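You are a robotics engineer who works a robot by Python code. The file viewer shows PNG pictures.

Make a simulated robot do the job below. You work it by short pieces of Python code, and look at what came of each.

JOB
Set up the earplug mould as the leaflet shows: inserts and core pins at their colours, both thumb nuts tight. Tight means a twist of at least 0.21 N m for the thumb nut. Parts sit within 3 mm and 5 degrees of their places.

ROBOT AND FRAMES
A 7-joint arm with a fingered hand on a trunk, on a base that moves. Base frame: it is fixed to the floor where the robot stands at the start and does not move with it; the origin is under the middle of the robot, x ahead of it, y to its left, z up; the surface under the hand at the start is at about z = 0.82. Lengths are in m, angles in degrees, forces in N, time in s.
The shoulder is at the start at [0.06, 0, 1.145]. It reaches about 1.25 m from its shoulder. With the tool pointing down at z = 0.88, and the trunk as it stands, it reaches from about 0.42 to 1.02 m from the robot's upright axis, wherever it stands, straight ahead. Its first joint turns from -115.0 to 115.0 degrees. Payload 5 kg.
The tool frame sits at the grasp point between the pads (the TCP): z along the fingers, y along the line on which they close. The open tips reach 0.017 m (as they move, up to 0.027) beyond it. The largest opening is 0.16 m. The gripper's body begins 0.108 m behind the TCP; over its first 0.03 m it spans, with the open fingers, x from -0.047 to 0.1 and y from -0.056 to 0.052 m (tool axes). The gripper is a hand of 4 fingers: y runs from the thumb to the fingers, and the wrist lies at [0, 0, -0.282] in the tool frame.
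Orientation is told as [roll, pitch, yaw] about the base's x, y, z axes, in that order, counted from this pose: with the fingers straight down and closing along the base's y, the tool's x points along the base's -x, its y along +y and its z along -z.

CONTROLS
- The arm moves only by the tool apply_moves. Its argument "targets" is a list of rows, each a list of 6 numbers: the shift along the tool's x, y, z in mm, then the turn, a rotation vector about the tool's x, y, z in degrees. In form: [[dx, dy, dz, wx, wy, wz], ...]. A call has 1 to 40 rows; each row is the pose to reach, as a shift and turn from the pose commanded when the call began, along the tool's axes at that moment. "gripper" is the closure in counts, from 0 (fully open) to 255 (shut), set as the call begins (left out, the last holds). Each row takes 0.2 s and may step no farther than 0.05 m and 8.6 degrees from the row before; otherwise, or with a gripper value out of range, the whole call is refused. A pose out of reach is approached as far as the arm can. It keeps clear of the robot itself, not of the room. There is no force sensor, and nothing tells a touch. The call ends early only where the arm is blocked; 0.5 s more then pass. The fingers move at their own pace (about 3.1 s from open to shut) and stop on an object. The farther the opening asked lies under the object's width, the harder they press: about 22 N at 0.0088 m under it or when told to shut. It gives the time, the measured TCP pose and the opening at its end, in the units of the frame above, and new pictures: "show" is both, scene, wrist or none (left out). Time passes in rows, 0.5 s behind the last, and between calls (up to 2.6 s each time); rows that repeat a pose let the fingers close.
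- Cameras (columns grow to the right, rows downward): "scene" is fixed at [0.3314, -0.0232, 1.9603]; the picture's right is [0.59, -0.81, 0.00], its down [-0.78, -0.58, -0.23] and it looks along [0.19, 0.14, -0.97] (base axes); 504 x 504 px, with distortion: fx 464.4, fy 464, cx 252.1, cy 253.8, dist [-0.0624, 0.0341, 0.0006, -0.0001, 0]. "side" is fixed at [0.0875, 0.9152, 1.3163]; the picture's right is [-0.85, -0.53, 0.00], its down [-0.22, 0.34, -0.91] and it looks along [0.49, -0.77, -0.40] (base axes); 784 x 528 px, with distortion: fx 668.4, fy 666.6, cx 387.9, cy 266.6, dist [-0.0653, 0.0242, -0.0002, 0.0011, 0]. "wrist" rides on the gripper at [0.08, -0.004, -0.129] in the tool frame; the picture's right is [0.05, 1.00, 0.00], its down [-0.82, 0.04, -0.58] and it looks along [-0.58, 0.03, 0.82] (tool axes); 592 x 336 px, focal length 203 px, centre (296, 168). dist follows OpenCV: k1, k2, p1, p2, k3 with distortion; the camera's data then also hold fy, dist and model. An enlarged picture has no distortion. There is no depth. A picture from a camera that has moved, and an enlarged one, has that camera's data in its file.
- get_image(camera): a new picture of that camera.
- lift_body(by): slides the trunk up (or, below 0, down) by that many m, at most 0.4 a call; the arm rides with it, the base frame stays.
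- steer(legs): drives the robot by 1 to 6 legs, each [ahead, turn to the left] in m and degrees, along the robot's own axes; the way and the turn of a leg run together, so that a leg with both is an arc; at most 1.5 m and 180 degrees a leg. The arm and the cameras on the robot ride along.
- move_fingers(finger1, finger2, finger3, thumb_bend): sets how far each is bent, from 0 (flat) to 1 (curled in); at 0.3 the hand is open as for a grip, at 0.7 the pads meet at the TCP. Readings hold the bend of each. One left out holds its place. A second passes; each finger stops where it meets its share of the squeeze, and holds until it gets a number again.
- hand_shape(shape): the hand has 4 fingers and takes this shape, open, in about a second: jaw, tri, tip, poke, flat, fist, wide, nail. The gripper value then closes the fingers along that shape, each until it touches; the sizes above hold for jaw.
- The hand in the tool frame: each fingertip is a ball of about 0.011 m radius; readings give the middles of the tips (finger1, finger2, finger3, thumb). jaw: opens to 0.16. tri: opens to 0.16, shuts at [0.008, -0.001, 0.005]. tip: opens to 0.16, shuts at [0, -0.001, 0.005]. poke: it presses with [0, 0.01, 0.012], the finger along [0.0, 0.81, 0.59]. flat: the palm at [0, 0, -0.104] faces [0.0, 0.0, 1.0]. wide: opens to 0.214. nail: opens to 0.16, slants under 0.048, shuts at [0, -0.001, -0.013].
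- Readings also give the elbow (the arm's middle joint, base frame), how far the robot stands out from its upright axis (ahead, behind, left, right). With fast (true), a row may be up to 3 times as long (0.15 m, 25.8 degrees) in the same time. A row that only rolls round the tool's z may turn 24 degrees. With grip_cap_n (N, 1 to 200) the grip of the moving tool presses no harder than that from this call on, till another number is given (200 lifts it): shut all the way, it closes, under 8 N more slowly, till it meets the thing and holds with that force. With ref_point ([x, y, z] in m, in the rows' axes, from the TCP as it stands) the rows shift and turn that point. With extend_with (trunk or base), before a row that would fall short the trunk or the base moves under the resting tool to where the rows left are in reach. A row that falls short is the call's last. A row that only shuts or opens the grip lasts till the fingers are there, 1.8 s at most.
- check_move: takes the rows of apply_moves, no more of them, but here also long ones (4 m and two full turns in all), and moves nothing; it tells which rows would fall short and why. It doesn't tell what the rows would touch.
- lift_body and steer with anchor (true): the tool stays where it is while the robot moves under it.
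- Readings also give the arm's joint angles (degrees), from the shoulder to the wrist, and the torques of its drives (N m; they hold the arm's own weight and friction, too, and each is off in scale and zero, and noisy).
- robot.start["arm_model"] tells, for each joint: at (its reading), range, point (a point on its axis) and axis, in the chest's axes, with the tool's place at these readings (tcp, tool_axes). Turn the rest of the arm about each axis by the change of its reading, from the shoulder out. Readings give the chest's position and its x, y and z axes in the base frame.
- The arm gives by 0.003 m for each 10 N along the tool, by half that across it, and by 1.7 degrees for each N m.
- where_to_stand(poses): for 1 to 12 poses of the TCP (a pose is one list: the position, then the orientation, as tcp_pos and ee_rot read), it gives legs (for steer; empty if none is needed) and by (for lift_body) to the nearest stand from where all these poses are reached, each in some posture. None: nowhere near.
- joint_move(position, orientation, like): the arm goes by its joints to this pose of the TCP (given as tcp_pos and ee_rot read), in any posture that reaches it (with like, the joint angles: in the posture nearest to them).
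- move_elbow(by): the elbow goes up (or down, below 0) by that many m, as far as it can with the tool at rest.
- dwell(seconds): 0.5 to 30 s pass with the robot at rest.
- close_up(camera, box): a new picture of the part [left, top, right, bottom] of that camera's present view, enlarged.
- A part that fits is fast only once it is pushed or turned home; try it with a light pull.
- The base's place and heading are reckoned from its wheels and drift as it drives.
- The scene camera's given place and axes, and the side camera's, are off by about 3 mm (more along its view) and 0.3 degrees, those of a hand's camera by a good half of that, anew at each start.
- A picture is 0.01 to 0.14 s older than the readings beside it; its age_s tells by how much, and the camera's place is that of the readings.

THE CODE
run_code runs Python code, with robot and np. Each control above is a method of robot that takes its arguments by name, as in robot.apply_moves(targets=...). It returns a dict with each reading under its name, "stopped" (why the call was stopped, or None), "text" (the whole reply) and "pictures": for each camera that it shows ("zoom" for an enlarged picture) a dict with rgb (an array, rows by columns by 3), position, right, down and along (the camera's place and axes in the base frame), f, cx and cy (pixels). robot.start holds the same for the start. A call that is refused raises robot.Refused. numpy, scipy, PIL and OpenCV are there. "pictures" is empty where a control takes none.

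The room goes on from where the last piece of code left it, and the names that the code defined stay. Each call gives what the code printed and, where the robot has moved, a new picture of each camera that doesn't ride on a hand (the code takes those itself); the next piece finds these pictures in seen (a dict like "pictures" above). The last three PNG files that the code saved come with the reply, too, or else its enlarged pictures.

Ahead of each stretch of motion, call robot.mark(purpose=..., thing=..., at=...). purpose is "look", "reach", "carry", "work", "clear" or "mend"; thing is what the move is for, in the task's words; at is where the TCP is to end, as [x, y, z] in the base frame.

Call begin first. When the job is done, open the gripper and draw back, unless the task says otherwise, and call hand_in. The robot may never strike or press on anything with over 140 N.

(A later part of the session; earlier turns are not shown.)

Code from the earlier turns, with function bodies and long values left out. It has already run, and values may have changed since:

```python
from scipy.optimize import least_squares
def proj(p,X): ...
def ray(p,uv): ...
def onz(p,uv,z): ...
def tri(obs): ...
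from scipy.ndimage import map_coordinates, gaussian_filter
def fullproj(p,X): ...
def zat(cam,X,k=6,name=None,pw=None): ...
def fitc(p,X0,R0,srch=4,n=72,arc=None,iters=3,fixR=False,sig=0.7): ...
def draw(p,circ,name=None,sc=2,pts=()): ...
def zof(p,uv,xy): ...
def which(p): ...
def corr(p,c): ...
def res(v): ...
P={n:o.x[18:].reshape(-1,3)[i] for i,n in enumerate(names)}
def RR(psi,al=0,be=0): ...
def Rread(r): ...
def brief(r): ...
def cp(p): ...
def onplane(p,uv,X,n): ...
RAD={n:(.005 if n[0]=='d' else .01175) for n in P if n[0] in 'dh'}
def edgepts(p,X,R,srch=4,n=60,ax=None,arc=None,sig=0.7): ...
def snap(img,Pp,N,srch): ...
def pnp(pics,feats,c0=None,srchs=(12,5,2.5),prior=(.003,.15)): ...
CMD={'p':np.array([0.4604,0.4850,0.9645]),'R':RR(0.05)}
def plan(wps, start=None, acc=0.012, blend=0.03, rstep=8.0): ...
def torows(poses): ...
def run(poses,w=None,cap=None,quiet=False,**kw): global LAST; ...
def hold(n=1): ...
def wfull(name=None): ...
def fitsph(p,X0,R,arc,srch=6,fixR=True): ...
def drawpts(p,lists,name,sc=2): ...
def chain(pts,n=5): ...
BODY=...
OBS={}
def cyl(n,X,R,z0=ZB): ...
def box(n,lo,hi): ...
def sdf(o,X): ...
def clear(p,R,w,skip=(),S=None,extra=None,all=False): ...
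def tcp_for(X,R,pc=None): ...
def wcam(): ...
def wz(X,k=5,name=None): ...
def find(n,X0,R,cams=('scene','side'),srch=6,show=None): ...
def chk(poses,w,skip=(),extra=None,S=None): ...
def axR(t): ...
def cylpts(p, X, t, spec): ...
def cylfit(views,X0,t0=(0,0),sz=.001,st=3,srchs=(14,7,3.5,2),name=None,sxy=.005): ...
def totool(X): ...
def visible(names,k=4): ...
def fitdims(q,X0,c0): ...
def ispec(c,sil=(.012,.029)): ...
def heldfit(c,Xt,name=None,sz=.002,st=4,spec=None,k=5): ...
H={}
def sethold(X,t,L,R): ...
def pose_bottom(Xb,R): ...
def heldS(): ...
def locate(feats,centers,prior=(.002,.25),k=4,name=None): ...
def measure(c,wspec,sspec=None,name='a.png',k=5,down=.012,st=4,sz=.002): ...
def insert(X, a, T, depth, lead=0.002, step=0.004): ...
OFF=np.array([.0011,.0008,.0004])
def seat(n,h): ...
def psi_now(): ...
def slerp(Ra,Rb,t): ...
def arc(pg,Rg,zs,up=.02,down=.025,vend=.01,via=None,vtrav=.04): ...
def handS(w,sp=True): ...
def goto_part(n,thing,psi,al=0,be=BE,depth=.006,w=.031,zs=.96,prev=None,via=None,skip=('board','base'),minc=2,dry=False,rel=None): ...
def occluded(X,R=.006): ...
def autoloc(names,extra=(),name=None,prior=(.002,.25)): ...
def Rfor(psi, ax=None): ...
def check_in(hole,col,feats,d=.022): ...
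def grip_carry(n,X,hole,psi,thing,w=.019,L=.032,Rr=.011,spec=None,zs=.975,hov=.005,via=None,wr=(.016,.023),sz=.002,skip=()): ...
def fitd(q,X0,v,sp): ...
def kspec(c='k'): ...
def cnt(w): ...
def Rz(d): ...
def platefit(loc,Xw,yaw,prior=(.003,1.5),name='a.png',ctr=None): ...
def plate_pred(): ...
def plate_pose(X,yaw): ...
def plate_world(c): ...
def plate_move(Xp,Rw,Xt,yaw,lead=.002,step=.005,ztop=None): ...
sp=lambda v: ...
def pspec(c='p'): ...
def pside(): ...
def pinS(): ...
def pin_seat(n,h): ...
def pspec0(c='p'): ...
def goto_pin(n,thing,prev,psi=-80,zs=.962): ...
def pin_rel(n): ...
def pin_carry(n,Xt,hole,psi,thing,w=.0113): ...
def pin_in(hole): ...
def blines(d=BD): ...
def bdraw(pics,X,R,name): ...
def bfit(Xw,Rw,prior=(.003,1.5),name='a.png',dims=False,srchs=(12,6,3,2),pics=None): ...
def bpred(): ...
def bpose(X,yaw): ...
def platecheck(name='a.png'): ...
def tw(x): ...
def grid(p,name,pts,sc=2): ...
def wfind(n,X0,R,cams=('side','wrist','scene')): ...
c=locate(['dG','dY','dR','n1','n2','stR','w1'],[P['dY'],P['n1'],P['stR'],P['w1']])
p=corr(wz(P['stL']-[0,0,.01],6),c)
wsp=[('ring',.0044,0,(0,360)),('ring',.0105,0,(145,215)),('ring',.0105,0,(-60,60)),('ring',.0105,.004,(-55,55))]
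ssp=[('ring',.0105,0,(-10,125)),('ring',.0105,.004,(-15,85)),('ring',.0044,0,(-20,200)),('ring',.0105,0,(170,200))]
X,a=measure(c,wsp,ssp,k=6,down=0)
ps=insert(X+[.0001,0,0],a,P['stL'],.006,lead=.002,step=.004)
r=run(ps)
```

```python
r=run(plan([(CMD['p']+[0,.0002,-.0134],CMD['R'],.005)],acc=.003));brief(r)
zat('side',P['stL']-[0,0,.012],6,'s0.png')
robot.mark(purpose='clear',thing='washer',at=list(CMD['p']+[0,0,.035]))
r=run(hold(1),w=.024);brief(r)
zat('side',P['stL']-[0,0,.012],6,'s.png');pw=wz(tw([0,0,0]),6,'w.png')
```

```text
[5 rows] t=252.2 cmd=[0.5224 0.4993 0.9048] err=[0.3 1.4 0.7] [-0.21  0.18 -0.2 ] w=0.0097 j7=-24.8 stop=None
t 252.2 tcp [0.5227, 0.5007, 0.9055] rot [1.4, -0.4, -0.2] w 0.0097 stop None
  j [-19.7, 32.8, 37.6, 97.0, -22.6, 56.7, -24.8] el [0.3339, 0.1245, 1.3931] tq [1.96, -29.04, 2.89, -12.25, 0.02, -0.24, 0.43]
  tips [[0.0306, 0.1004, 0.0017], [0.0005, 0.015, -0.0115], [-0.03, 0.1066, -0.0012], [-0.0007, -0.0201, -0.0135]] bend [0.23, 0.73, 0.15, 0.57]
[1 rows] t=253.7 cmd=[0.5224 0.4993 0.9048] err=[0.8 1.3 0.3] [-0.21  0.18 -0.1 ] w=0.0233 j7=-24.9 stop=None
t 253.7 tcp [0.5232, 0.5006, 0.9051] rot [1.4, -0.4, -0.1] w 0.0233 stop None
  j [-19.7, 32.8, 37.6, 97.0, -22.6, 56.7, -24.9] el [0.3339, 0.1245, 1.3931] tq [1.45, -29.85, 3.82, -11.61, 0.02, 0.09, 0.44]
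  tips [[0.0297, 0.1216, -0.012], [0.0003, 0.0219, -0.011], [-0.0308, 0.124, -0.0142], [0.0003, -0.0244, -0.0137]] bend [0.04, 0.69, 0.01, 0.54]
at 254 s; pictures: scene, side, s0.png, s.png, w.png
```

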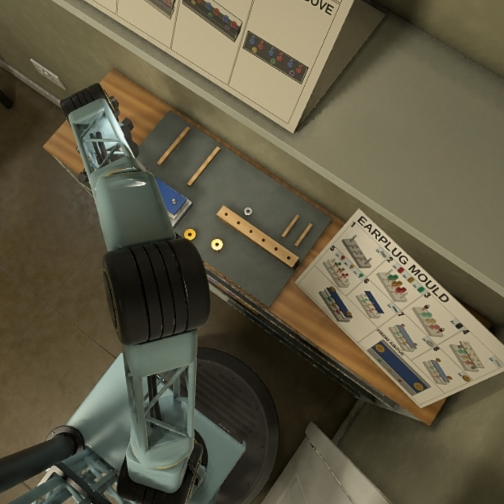

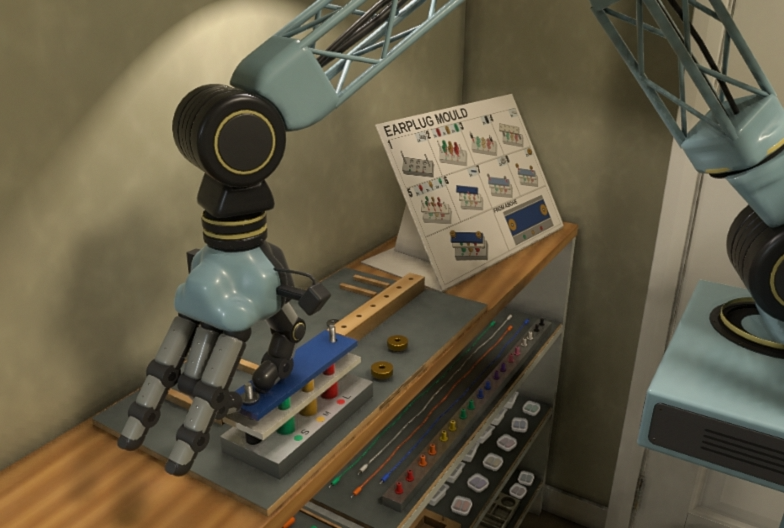

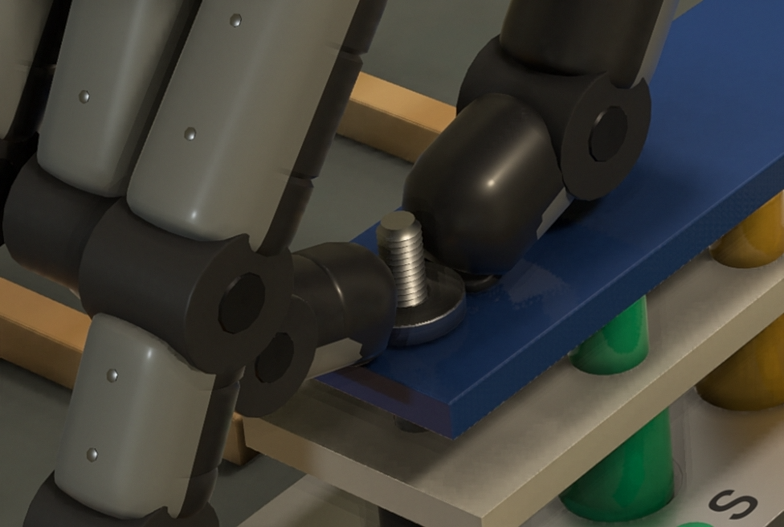

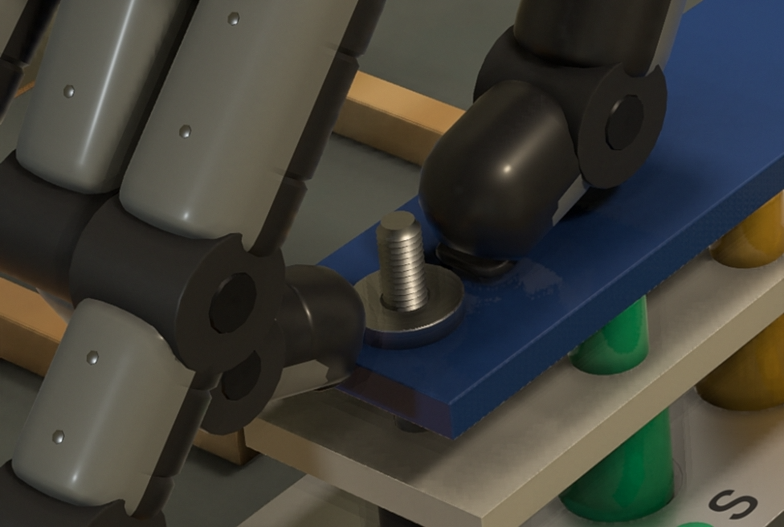

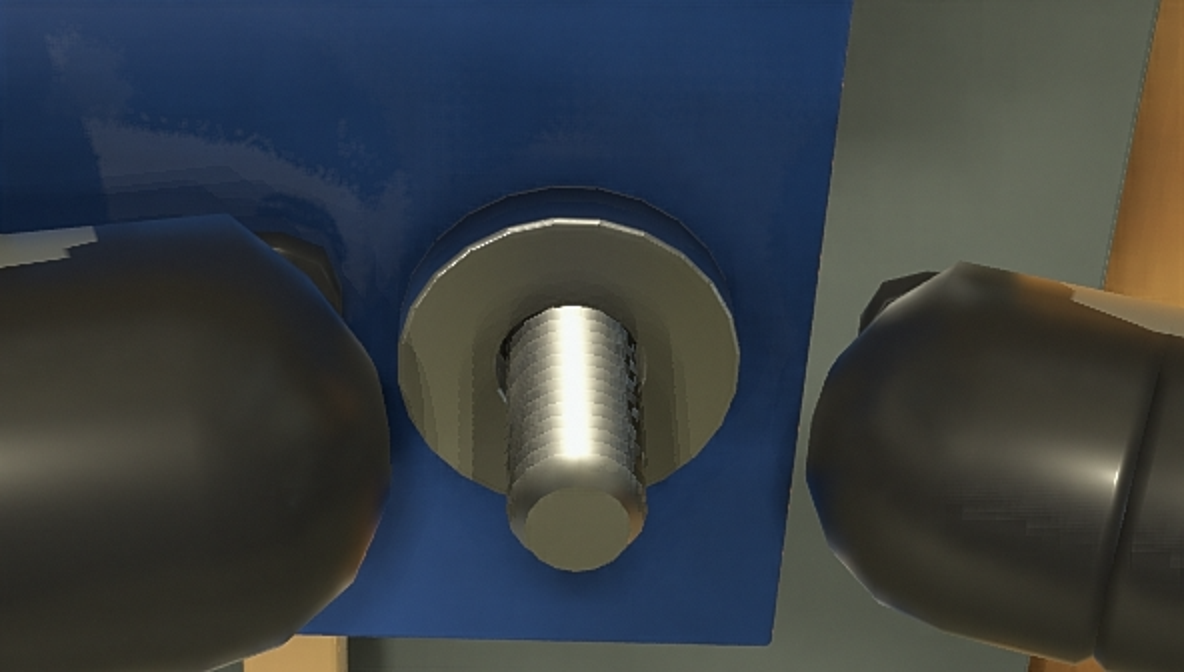

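```python
Rg=RR(0,0,-3);p0=CMD['p'].copy();R_=CMD['R'].copy()
pg=np.r_[P['w1'][:2]+[-.001,.0007+.0006]-OFF[:2],.843]
ps=plan([(p0+[0,0,.043],R_,.014,.014),(np.r_[pg[:2]+[0,.02],.948],Rg,.04,.07),(pg+[0,0,.035],Rg,.03,.01),(pg,Rg,.012)],acc=.008)
print(np.array([p for p,_ in ps]).round(4))
robot.mark(purpose='reach',thing='washer',at=list(pg-[0,0,.0128]))
r=run(ps);brief(r)
X,ims=wfind('w1',P['w1'],.0105,cams=('side','wrist'));Xw=fitc(wz(P['w1']),P['w1'],.0105)[0];print(totool(Xw)*1e3)
wz(tw([0,0,0]),3,'w.png');
```

```text
[[0.5224 0.4993 0.9085]
 [0.5224 0.4993 0.9195]
 [0.5224 0.4993 0.9329]
 [0.5239 0.4954 0.9452]
 [0.529  0.4824 0.9478]
 [0.5367 0.4629 0.9479]
 [0.5472 0.4364 0.9479]
 [0.5603 0.4032 0.9479]
 [0.5744 0.3674 0.9479]
 [0.5885 0.3317 0.9479]
 [0.6025 0.296  0.948 ]
 [0.6147 0.2645 0.9454]
 [0.6238 0.2388 0.936 ]
 [0.6281 0.2217 0.915 ]
 [0.6281 0.2157 0.8941]
 [0.6281 0.2121 0.8801]
 [0.6281 0.2111 0.8686]
 [0.6281 0.2111 0.8571]
 [0.6281 0.2111 0.8467]
 [0.6281 0.2111 0.843 ]]
[20 rows] t=258.0 cmd=[0.6281 0.2111 0.843 ] err=[ 0.2  0.8 -1.7] [-0.1  0.1  0.1] w=0.0238 j7=-53.3 stop=None
t 258.0 tcp [0.6283, 0.2119, 0.8413] rot [2.9, 0.1, 0.1] w 0.0238 stop None
  j [8.7, 29.4, 35.0, 111.2, -19.8, 44.6, -53.3] el [0.3374, -0.0152, 1.4139] tq [1.42, -27.72, 2.7, -10.18, 0.07, -0.05, 0.41]
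  tips [[0.0309, 0.1249, -0.0155], [0.0003, 0.0219, -0.011], [-0.0299, 0.122, -0.0122], [0.0003, -0.0244, -0.0137]] bend [0.01, 0.69, 0.03, 0.54]
  w1 side [630.3246 210.4212 835.648 ] 10.7 0.25
  w1 wrist [629.6129 211.0694 835.648 ] 10.41 0.21
  tri [629.6  211.1  836.05] [0.2 0.2]
[-0.3719 -1.2105  7.6992]
at 258 s; pictures: scene, side, w.png
```

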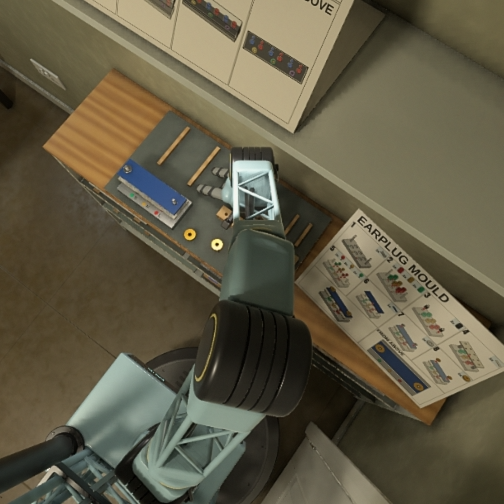

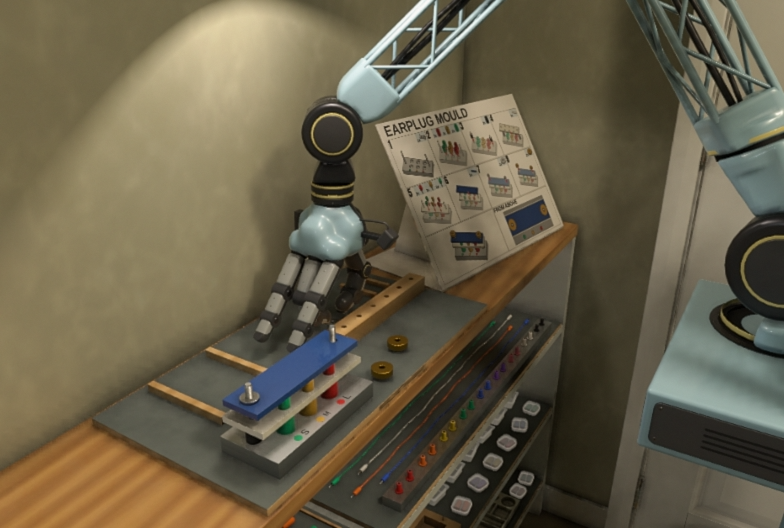

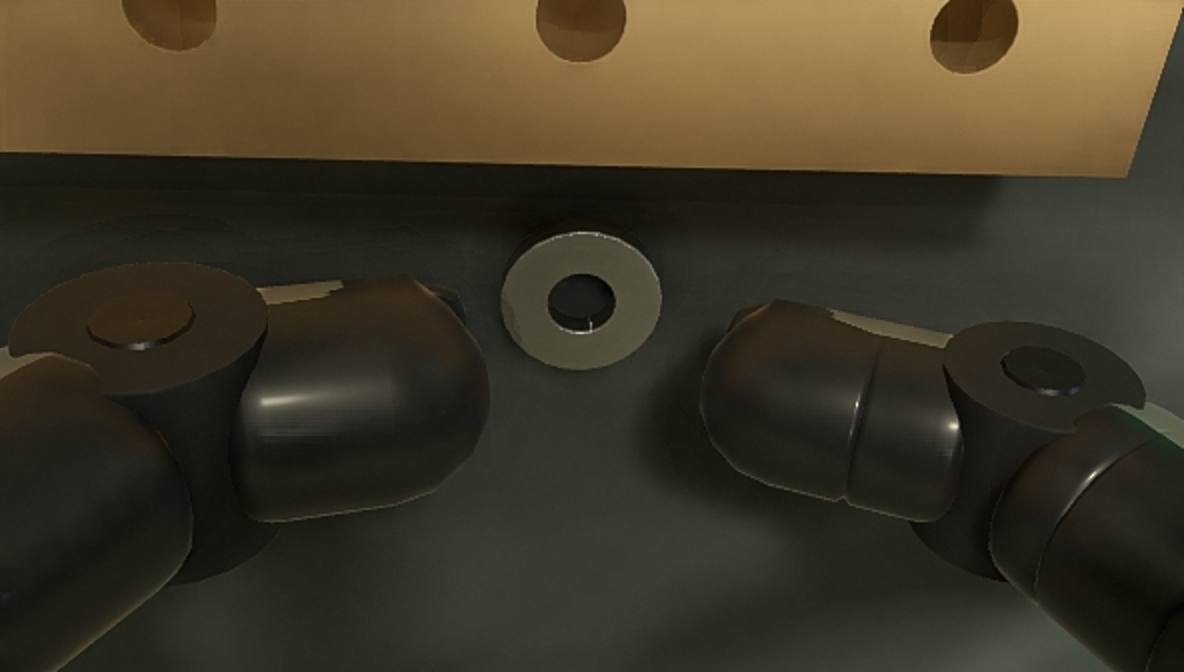

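```python
pg=np.r_[CMD['p'][:2]+[.0003,0],.8302]
r=run(plan([(pg,CMD['R'],.005)],acc=.004))
r=run(hold(1),w=0,cap=5);brief(r)
wz(tw([0,0,-.005]),5,'w.png');p=cp(zat('side',P['w1'],8));grid(p,'s.png',[],sc=1)
```

```text
[4 rows] t=259.2 cmd=[0.6284 0.2111 0.8302] err=[ 0.5 -0.2 -0.8] [-0.1  0.1  0.1] w=0.0236 j7=-52.8 stop=None
[1 rows] t=260.5 cmd=[0.6284 0.2111 0.8302] err=[ 0.5  0.1 -0.6] [-0.1 -0.   0.2] w=0.0123 j7=-52.8 stop=None
t 260.5 tcp [0.6289, 0.2112, 0.8296] rot [2.9, 0.0, 0.2] w 0.0123 stop None
  j [8.2, 30.4, 34.4, 111.5, -20.5, 43.3, -52.8] el [0.3412, -0.0156, 1.4072] tq [2.65, -26.41, 2.53, -9.11, 0.1, 0.29, 0.6]
  tips [[0.0302, 0.1162, -0.0071], [0.0004, 0.016, -0.0116], [-0.0298, 0.1114, -0.0035], [0.0002, -0.0213, -0.0146]] bend [0.09, 0.72, 0.12, 0.57]
at 260 s; pictures: scene, side, w.png, s.png
```

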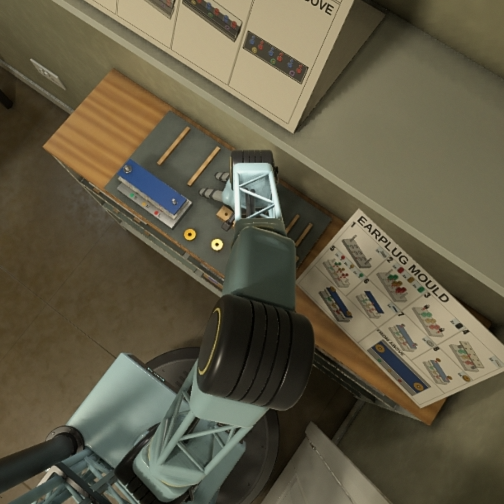

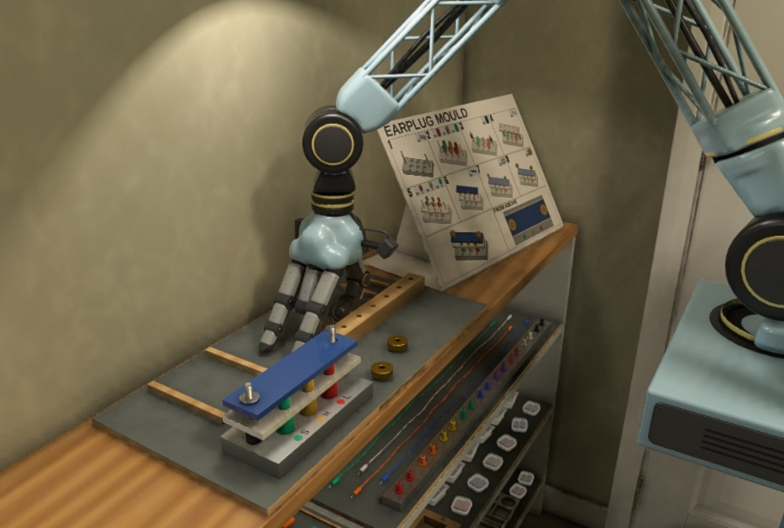

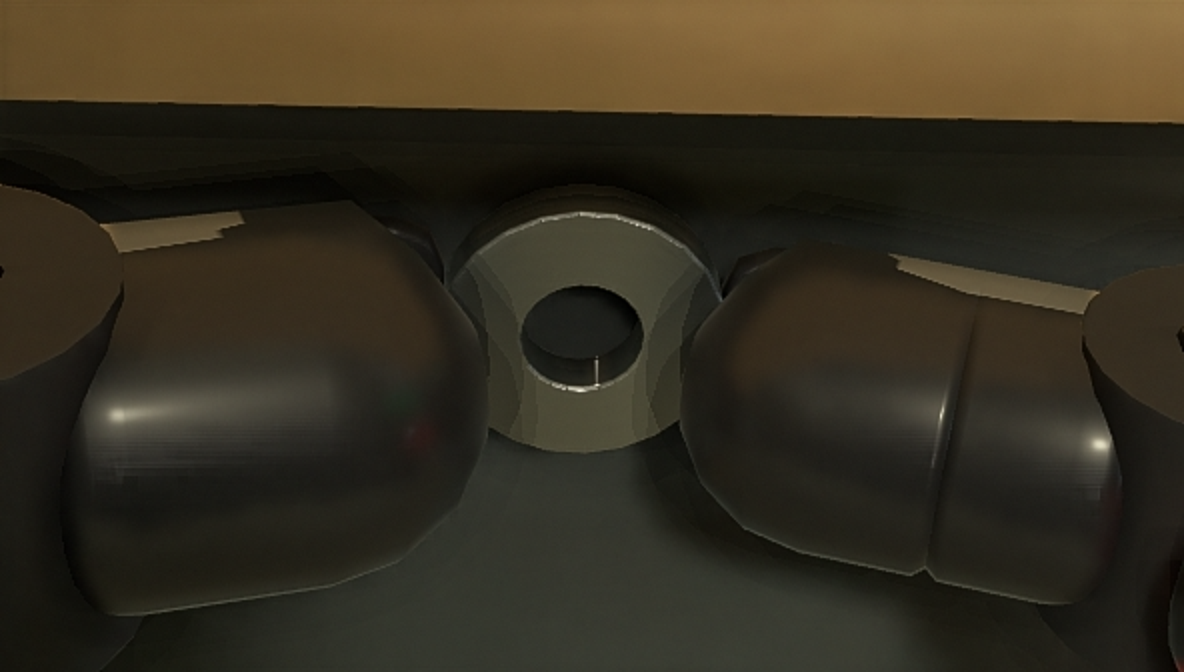

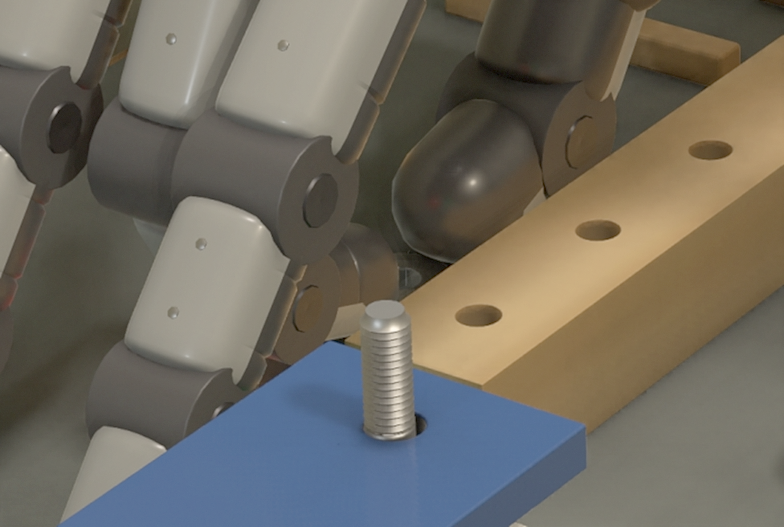

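```python
p0=CMD['p'].copy();R_=CMD['R'].copy();Rg=RR(90)@RR(0).T@R_ if False else Rz(90)@RR(0,0,-2)
pg=np.r_[(P['stR']-Rg@np.array([-.0003,-.0009,0])-OFF)[:2],.930]
ps=plan([(p0+[0,0,.03],R_,.008,.006),(np.r_[p0[:2]+[-.005,.005],.952],slerp(R_,Rg,.22),.03,.04),(np.r_[pg[:2],.952],slerp(R_,Rg,.95),.035,.016),(pg,Rg,.008)],acc=.007)
S=np.array([(x,.10,.002,.013) for x in(-.03,.03)]+[(0,0,-.01,.012),(0,.04,-.02,.016),(0,-.045,-.022,.017)]);chk(ps[5:],0,S=S)
robot.mark(purpose='carry',thing='washer',at=list(pg-[0,0,.025]))
r=run(ps);brief(r);wfull('w.png');zat('side',P['stR'],6,'s.png');
```

```text
min clearance (2.3, 'stR', 16) of 17
[22 rows] t=265.2 cmd=[0.523  0.3498 0.93  ] err=[-0.7  0.3 -0.8] [ 0.1  0.2 -0.3] w=0.0122 j7=-117.4 stop=None
t 265.2 tcp [0.5223, 0.3501, 0.9292] rot [2.2, -0.1, 89.7] w 0.0122 stop None
  j [10.4, 30.0, 60.7, 109.1, -28.1, 60.0, -117.4] el [0.3313, -0.0103, 1.4193] tq [2.22, -22.2, 5.35, -12.1, 0.38, 0.28, 0.5]
  tips [[0.0299, 0.1005, 0.0033], [0.0, 0.0151, -0.0119], [-0.0296, 0.1012, 0.0019], [0.0002, -0.0213, -0.0146]] bend [0.23, 0.72, 0.22, 0.57]
at 265 s; pictures: scene, side, w.png, s.png
```

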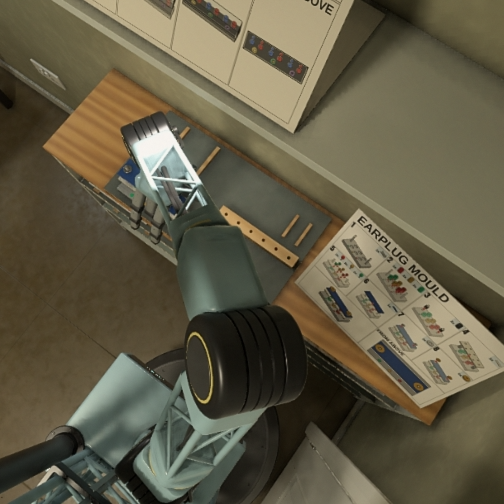

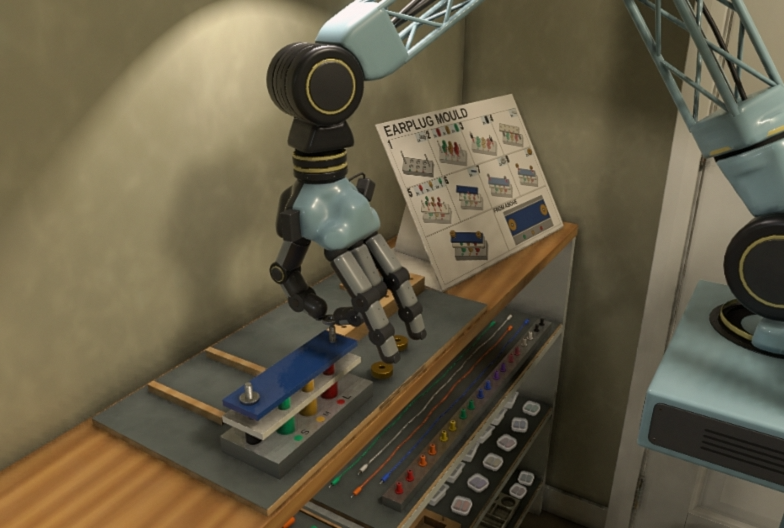

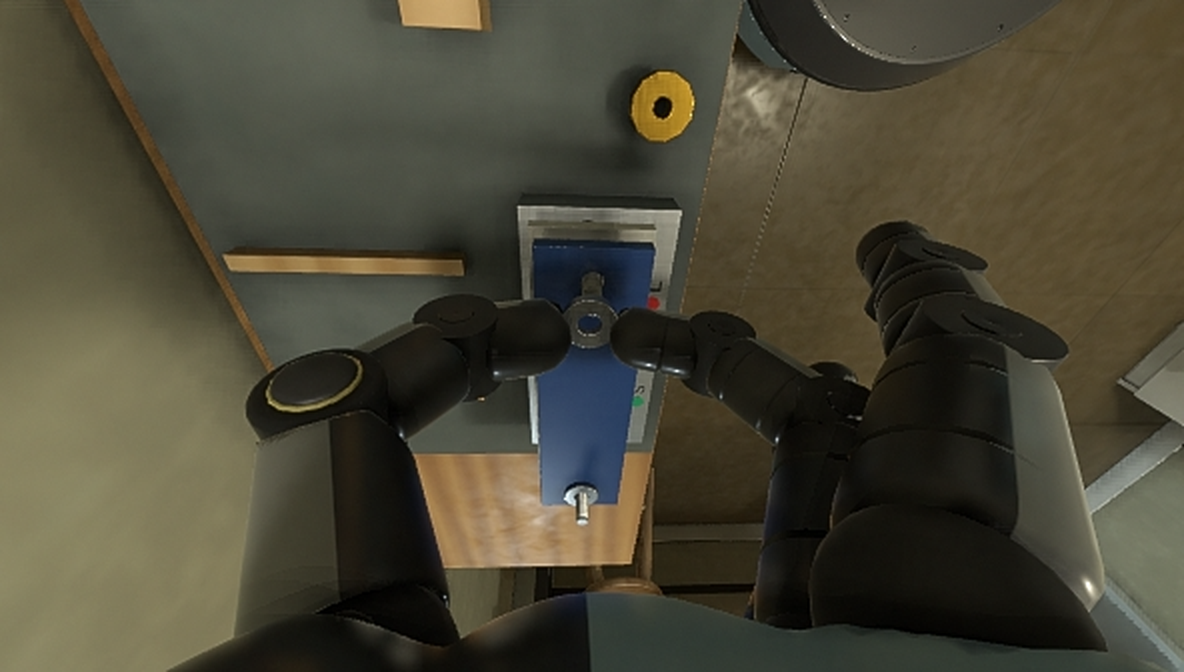

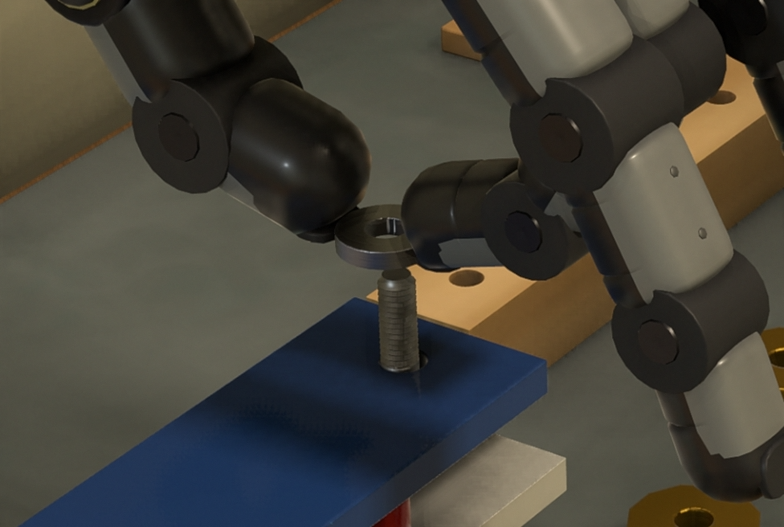

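```python
c=locate(['dG','dR','n1','stL'],[P['dR'],P['n1'],P['stL'],P['dG']])
H['top']=np.array([-.0003,-.0009,-.0045]);H['ax']=CMD['R'].T@np.array([0,0,1.])
ssp=[('ring',.0105,0,(-125,15)),('ring',.0105,.004,(-85,15)),('ring',.0044,0,(-200,20)),('ring',.0105,0,(160,200))]
X,a=measure(c,wsp,ssp,k=6,down=0);print((P['stR']*1e3).round(2))
p=corr(wz(P['stR']-[0,0,.01],6),c);p['rgb']=(255*(p['rgb']/255.)**.6).astype('uint8');draw(p,[(P['stR']-[0,0,d],.004) for d in(.0206,.015,.01)],'w.png');
```

```text
pnp [0.97 0.1  1.25] [-0.07 -0.06 -0.15] res 0.18 n 4
  top [526.75 351.18 936.27] bottom [526.73 351.21 932.28] tilt [0.53 0.25] res 0.28 | in tool [-0.58 -1.16 -4.77] [0.6  1.68]
[525.   350.93 926.1 ]
at 265 s; pictures: a.png, w.png
```

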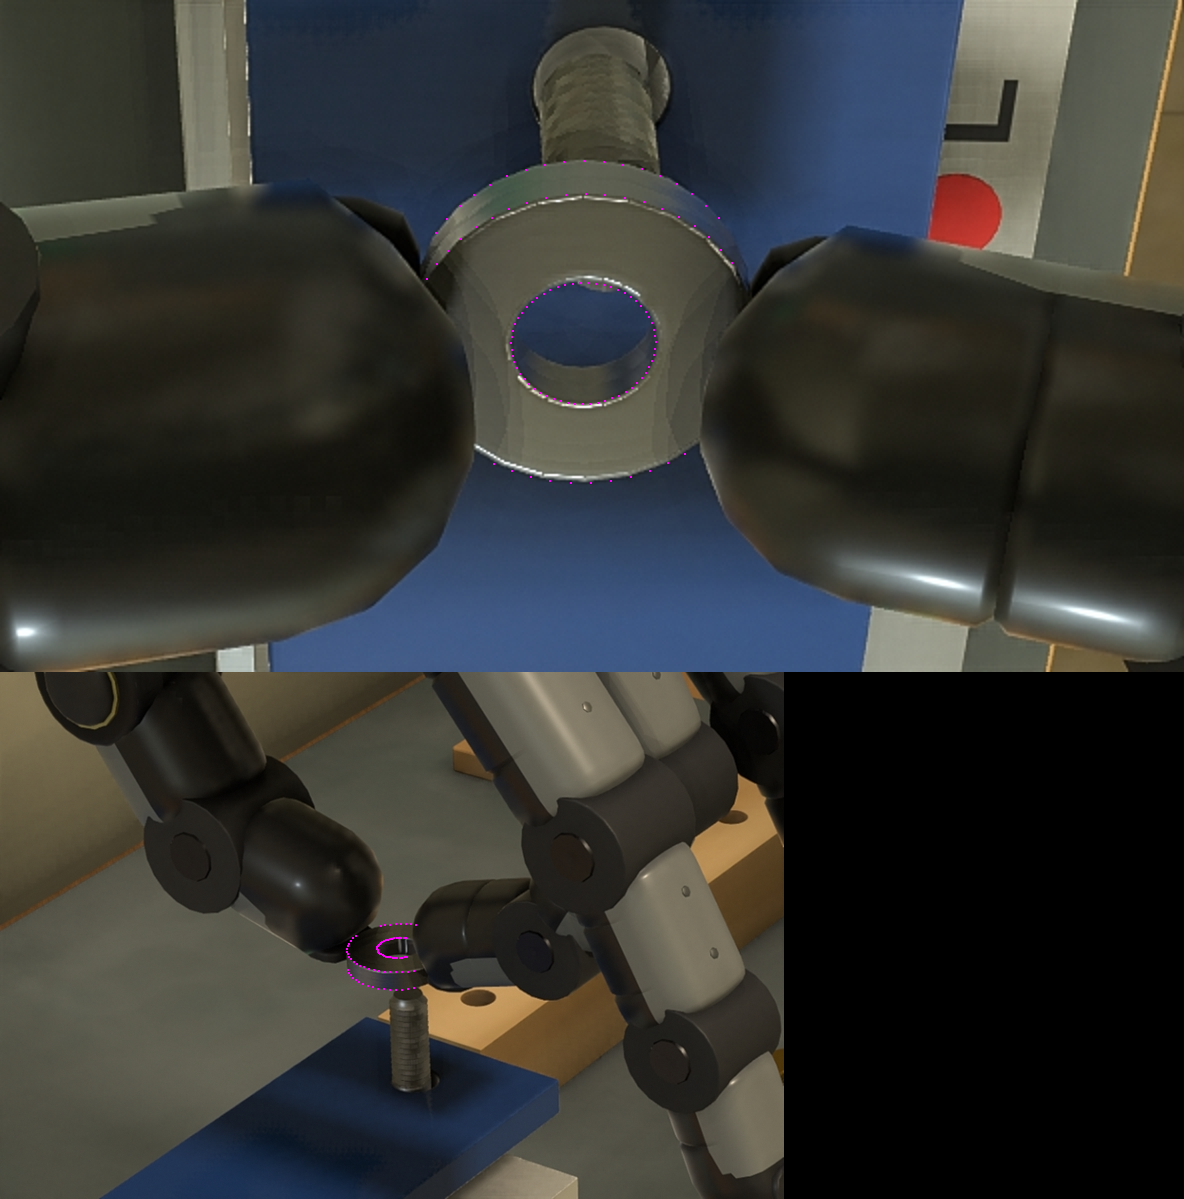

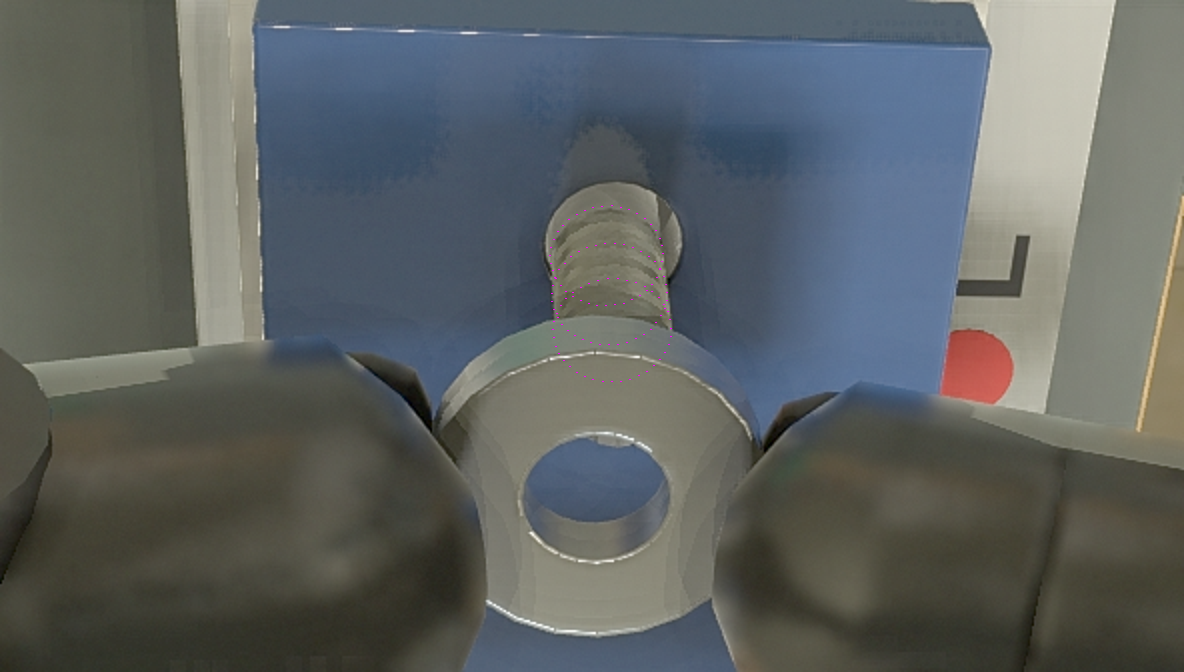

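```python
ps=insert(X,a,P['stR'],.006,lead=.002,step=.004)
r=run(ps);brief(r)
pw=wz(tw([0,0,0]),6,'w.png');zat('side',P['stR'],6,'s.png');
```

```text
[5 rows] t=266.7 cmd=[0.5213 0.3495 0.9178] err=[-0.4 -1.   0.1] [ 0.13  0.15 -0.2 ] w=0.0122 j7=-116.4 stop=None
t 266.7 tcp [0.5209, 0.3485, 0.9179] rot [1.9, 0.4, 89.8] w 0.0122 stop None
  j [9.6, 30.4, 59.8, 110.0, -29.2, 58.8, -116.4] el [0.3354, -0.0093, 1.4145] tq [1.38, -22.76, 4.5, -10.91, 0.13, 0.28, 0.42]
  tips [[0.0299, 0.1005, 0.0033], [0.0, 0.0151, -0.0119], [-0.0296, 0.1012, 0.0019], [0.0002, -0.0213, -0.0146]] bend [0.23, 0.72, 0.22, 0.57]
at 267 s; pictures: scene, side, w.png, s.png
```

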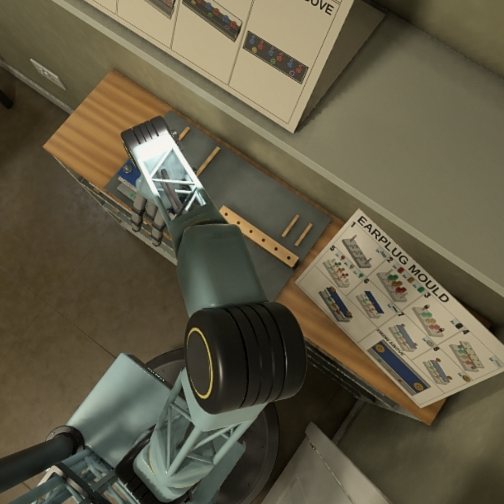

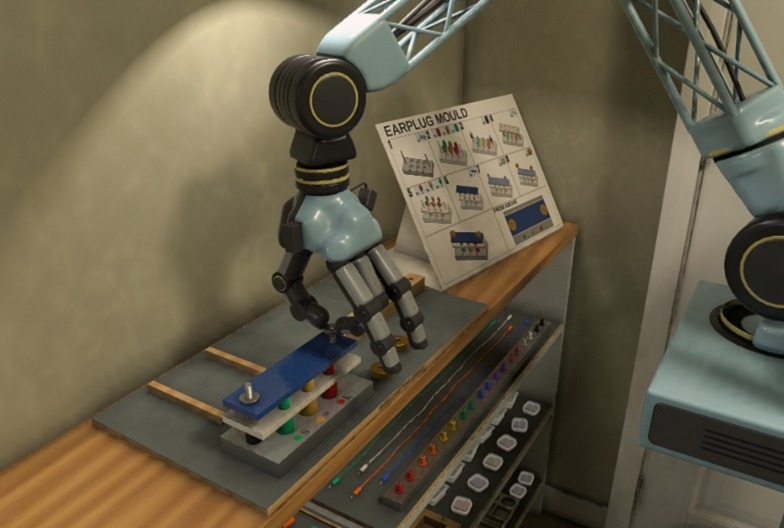

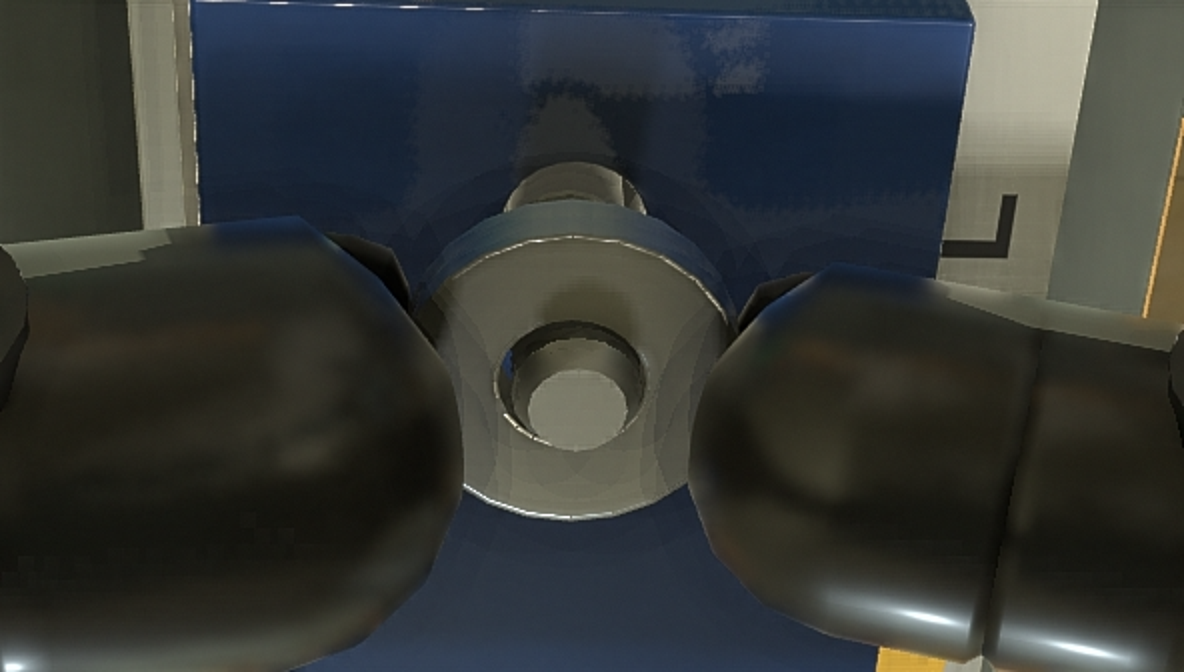

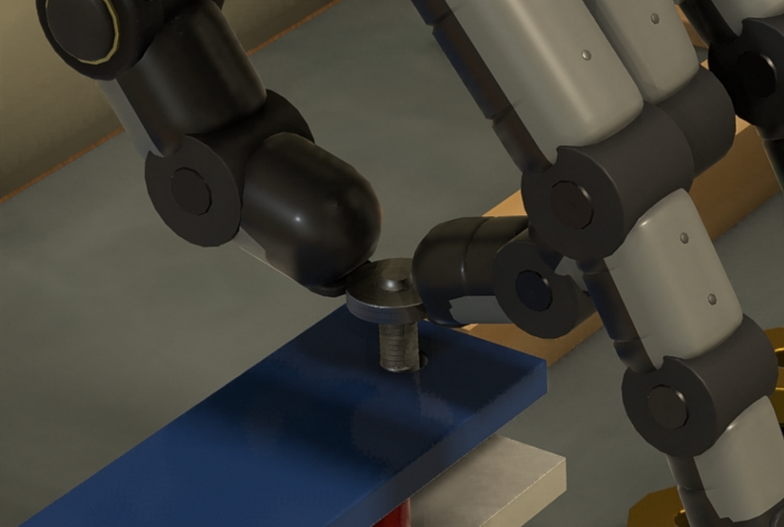

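```python
r=run(plan([(CMD['p']+[0,0,-.0130],CMD['R'],.005)],acc=.003))
robot.mark(purpose='clear',thing='washer',at=list(CMD['p']+[0,0,.035]))
r=run(hold(1),w=.026)
Rg=RR(95,0,-1);p0=CMD['p'].copy();R_=CMD['R'].copy()
pg=np.r_[(P['n1']-Rg@np.array([0,-.0012,-.012])-OFF)[:2]+[-.001,-.0003],.853]
ps=plan([(p0+[0,0,.034],R_,.012,.008),(np.r_[pg[:2],.936],Rg,.025,.022),(pg+[0,0,.02],Rg,.025,.01),(pg,Rg,.012)],acc=.007)
def nailS(w):
    h=w/2
    S=chain([(0,h+.010,-.0118,.010),(0,h+.036,-.022,.0135),(0,.055,-.06,.016),(0,.037,-.105,.016)])+chain([(0,-h-.012,-.0143,.012),(0,-h-.036,-.026,.016),(0,-.0625,-.06,.018),(0,-.04,-.103,.018)])+[np.array((0,s*(h+.007),-.003,.003)) for s in(1,-1)]
    for x in(-.03,.03):S+=chain([(x,.124,-.014,.013),(x,.107,-.038,.014),(x,.08,-.067,.016),(x,.037,-.105,.016)])
    return np.array(S+BODY)
OBS['w2']=('c',np.r_[P['stL'][:2],.9095],.0105,.9055);OBS['w1']=('c',np.r_[P['stR'][:2],.9095],.0105,.9055)
print([clear(p+OFF,R,0,S=nailS(.04)) for p,R in ps])
robot.mark(purpose='reach',thing='thumb nut',at=list(np.r_[pg[:2],.8305]))
r=run(ps,w=.040);brief(r)
wz(tw([0,0,0]),3,'w.png');zat('side',P['stR']-[0,0,.03],4,'s.png');
```

```text
[5 rows] t=268.1 cmd=[0.5213 0.3495 0.9048] err=[ 1.1  0.1 -0.5] [ 0.13  0.15 -0.2 ] w=0.0122 j7=-115.6 stop=None
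[1 rows] t=269.6 cmd=[0.5213 0.3495 0.9048] err=[ 1.1 -0.1 -0.3] [ 0.23  0.25 -0.3 ] w=0.0255 j7=-115.6 stop=None
[(2.0, 'blue'), (11.2, 'blue'), (18.0, 'stR'), (20.8, 'stR'), (20.8, 'stR'), (28.4, 'stR'), (40.5, 'stR'), (33.1, 'blue'), (24.6, 'blue'), (22.9, 'blue'), (21.6, 'n1'), (13.5, 'n1'), (11.1, 'n1')]
[13 rows] t=272.6 cmd=[0.489 0.289 0.853] err=[ 0.5  0.1 -0.1] [-0.19 -0.12 -0.1 ] w=0.037 j7=-119.9 stop=None
t 272.6 tcp [0.4895, 0.2891, 0.8529] rot [0.9, 0.2, 94.9] w 0.037 stop None
  j [14.6, 29.0, 58.9, 122.2, -33.4, 47.9, -119.9] el [0.3206, -0.032, 1.4183] tq [2.2, -21.25, 4.97, -9.68, 0.13, 0.3, 0.47]
  tips [[0.0297, 0.1244, -0.0149], [-0.0001, 0.0309, -0.0109], [-0.0302, 0.1246, -0.0145], [0.0001, -0.0314, -0.0141]] bend [0.02, 0.64, 0.01, 0.5]
at 273 s; pictures: scene, side, w.png, s.png
```

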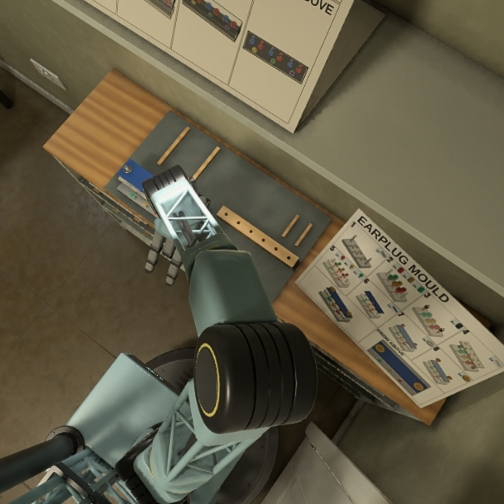

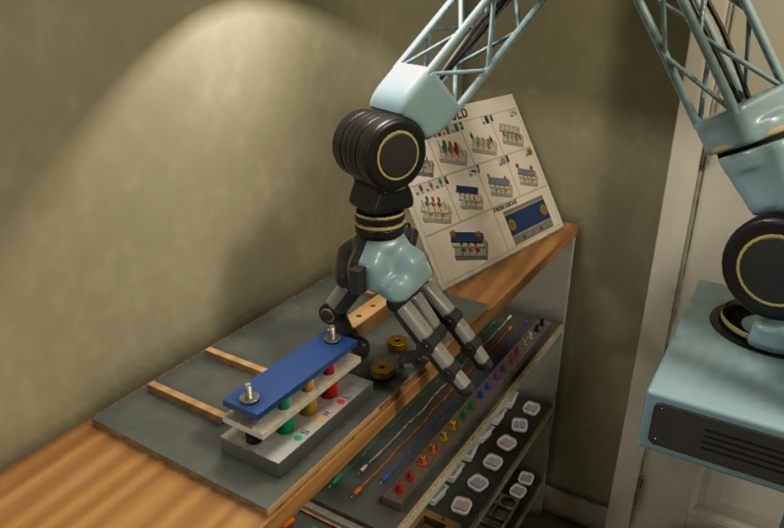

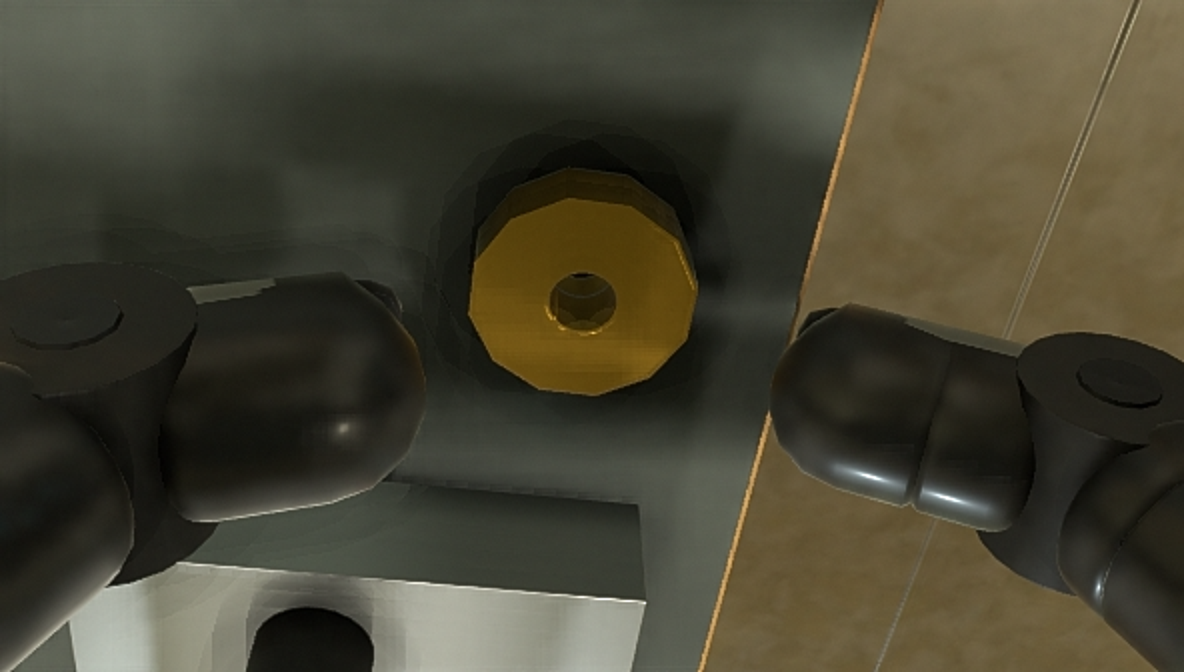

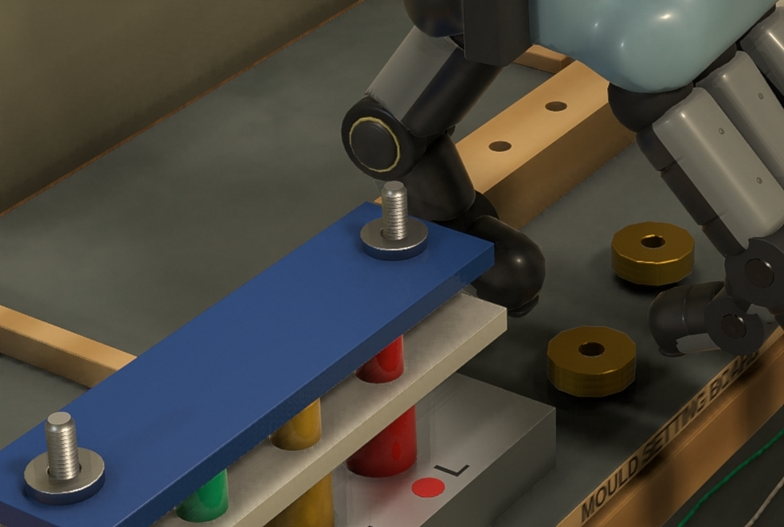

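```python
def polypts(X,A,Rv,ph,d=0,sides=range(12),n=6):
    out=[];tan=[]
    for i in sides:
        a=np.radians(ph+30*i);b=a+np.radians(30);u=np.array([np.cos(a),np.sin(a),0])*Rv;v=np.array([np.cos(b),np.sin(b),0])*Rv
        s=np.linspace(.15,.85,n)[:,None];out.append(X+(u+s*(v-u)-[0,0,d])@A.T);tan.append(((v-u)@A.T)+0*s)
    return np.concatenate(out),np.concatenate(tan)
def polyfit(p,X0,Rv=.015,ph=None,fitR=True,mask=None,name=None):
    if '_g' not in p:p['_g']=gaussian_filter(p['rgb'].astype(float),(.7,.7,0))
    best=None
    for ph0 in ([0,7.5,15,22.5] if ph is None else [ph]):
        v=np.r_[X0[:2],Rv,ph0]
        f=lambda v:polypts(np.r_[v[:2],X0[2]],np.eye(3),v[2] if fitR else Rv,v[3])
        for sr in(8,4,2):
            Q,T=f(v);A=proj(p,Q);T=proj(p,Q+1e-3*T)-A;T/=np.linalg.norm(T,axis=1)[:,None];N=np.c_[T[:,1],-T[:,0]];E,w=snap(p['_g'],A,N,sr)
            if mask is not None:w=w*mask(Q)
            o=least_squares(lambda v:w*np.sum((proj(p,f(v)[0])-E)*N,1),v,loss='cauchy',f_scale=max(.4,sr/6),x_scale=[1e-3]*3+[3]);v=o.x
        sc=(w*np.exp(-o.fun**2)).sum()
        if best is None or sc>best[0]:best=(sc,v.copy())
    v=best[1]
    if name:drawpts(p,[proj(p,f(v)[0])],name,sc=2 if p['rgb'].shape[0]<400 else 1)
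    return np.r_[v[:2],X0[2]],v[2],v[3]%30
pw=wz(P['n1'],5);X,_,_,_=fitc(pw,P['n1'],.0145,srch=10);Xn,Rv,ph=polyfit(pw,X,name='w.png');print(Xn*1e3,Rv*1e3,ph,totool(Xn)*1e3)
print(fitc(pw,Xn,.0044)[:2])
print(polyfit(cp(zat('side',P['n1'])),P['n1']),polyfit(cp(zat('side',P['n2'])),P['n2']))
```

```text
[490.9996 290.1489 845.6011] 15.021229928103782 14.32164894695093 [-0.2902 -1.0314  7.7821]
(array([0.491 , 0.2902, 0.8456]), np.float64(0.004373659873378675))
(array([0.4927, 0.29  , 0.8456]), np.float64(0.015064560493276754), np.float64(14.466648930323386)) (array([0.5121, 0.2195, 0.8455]), np.float64(0.014992306703710353), np.float64(8.51473633009809))
at 273 s; pictures: w.png
```

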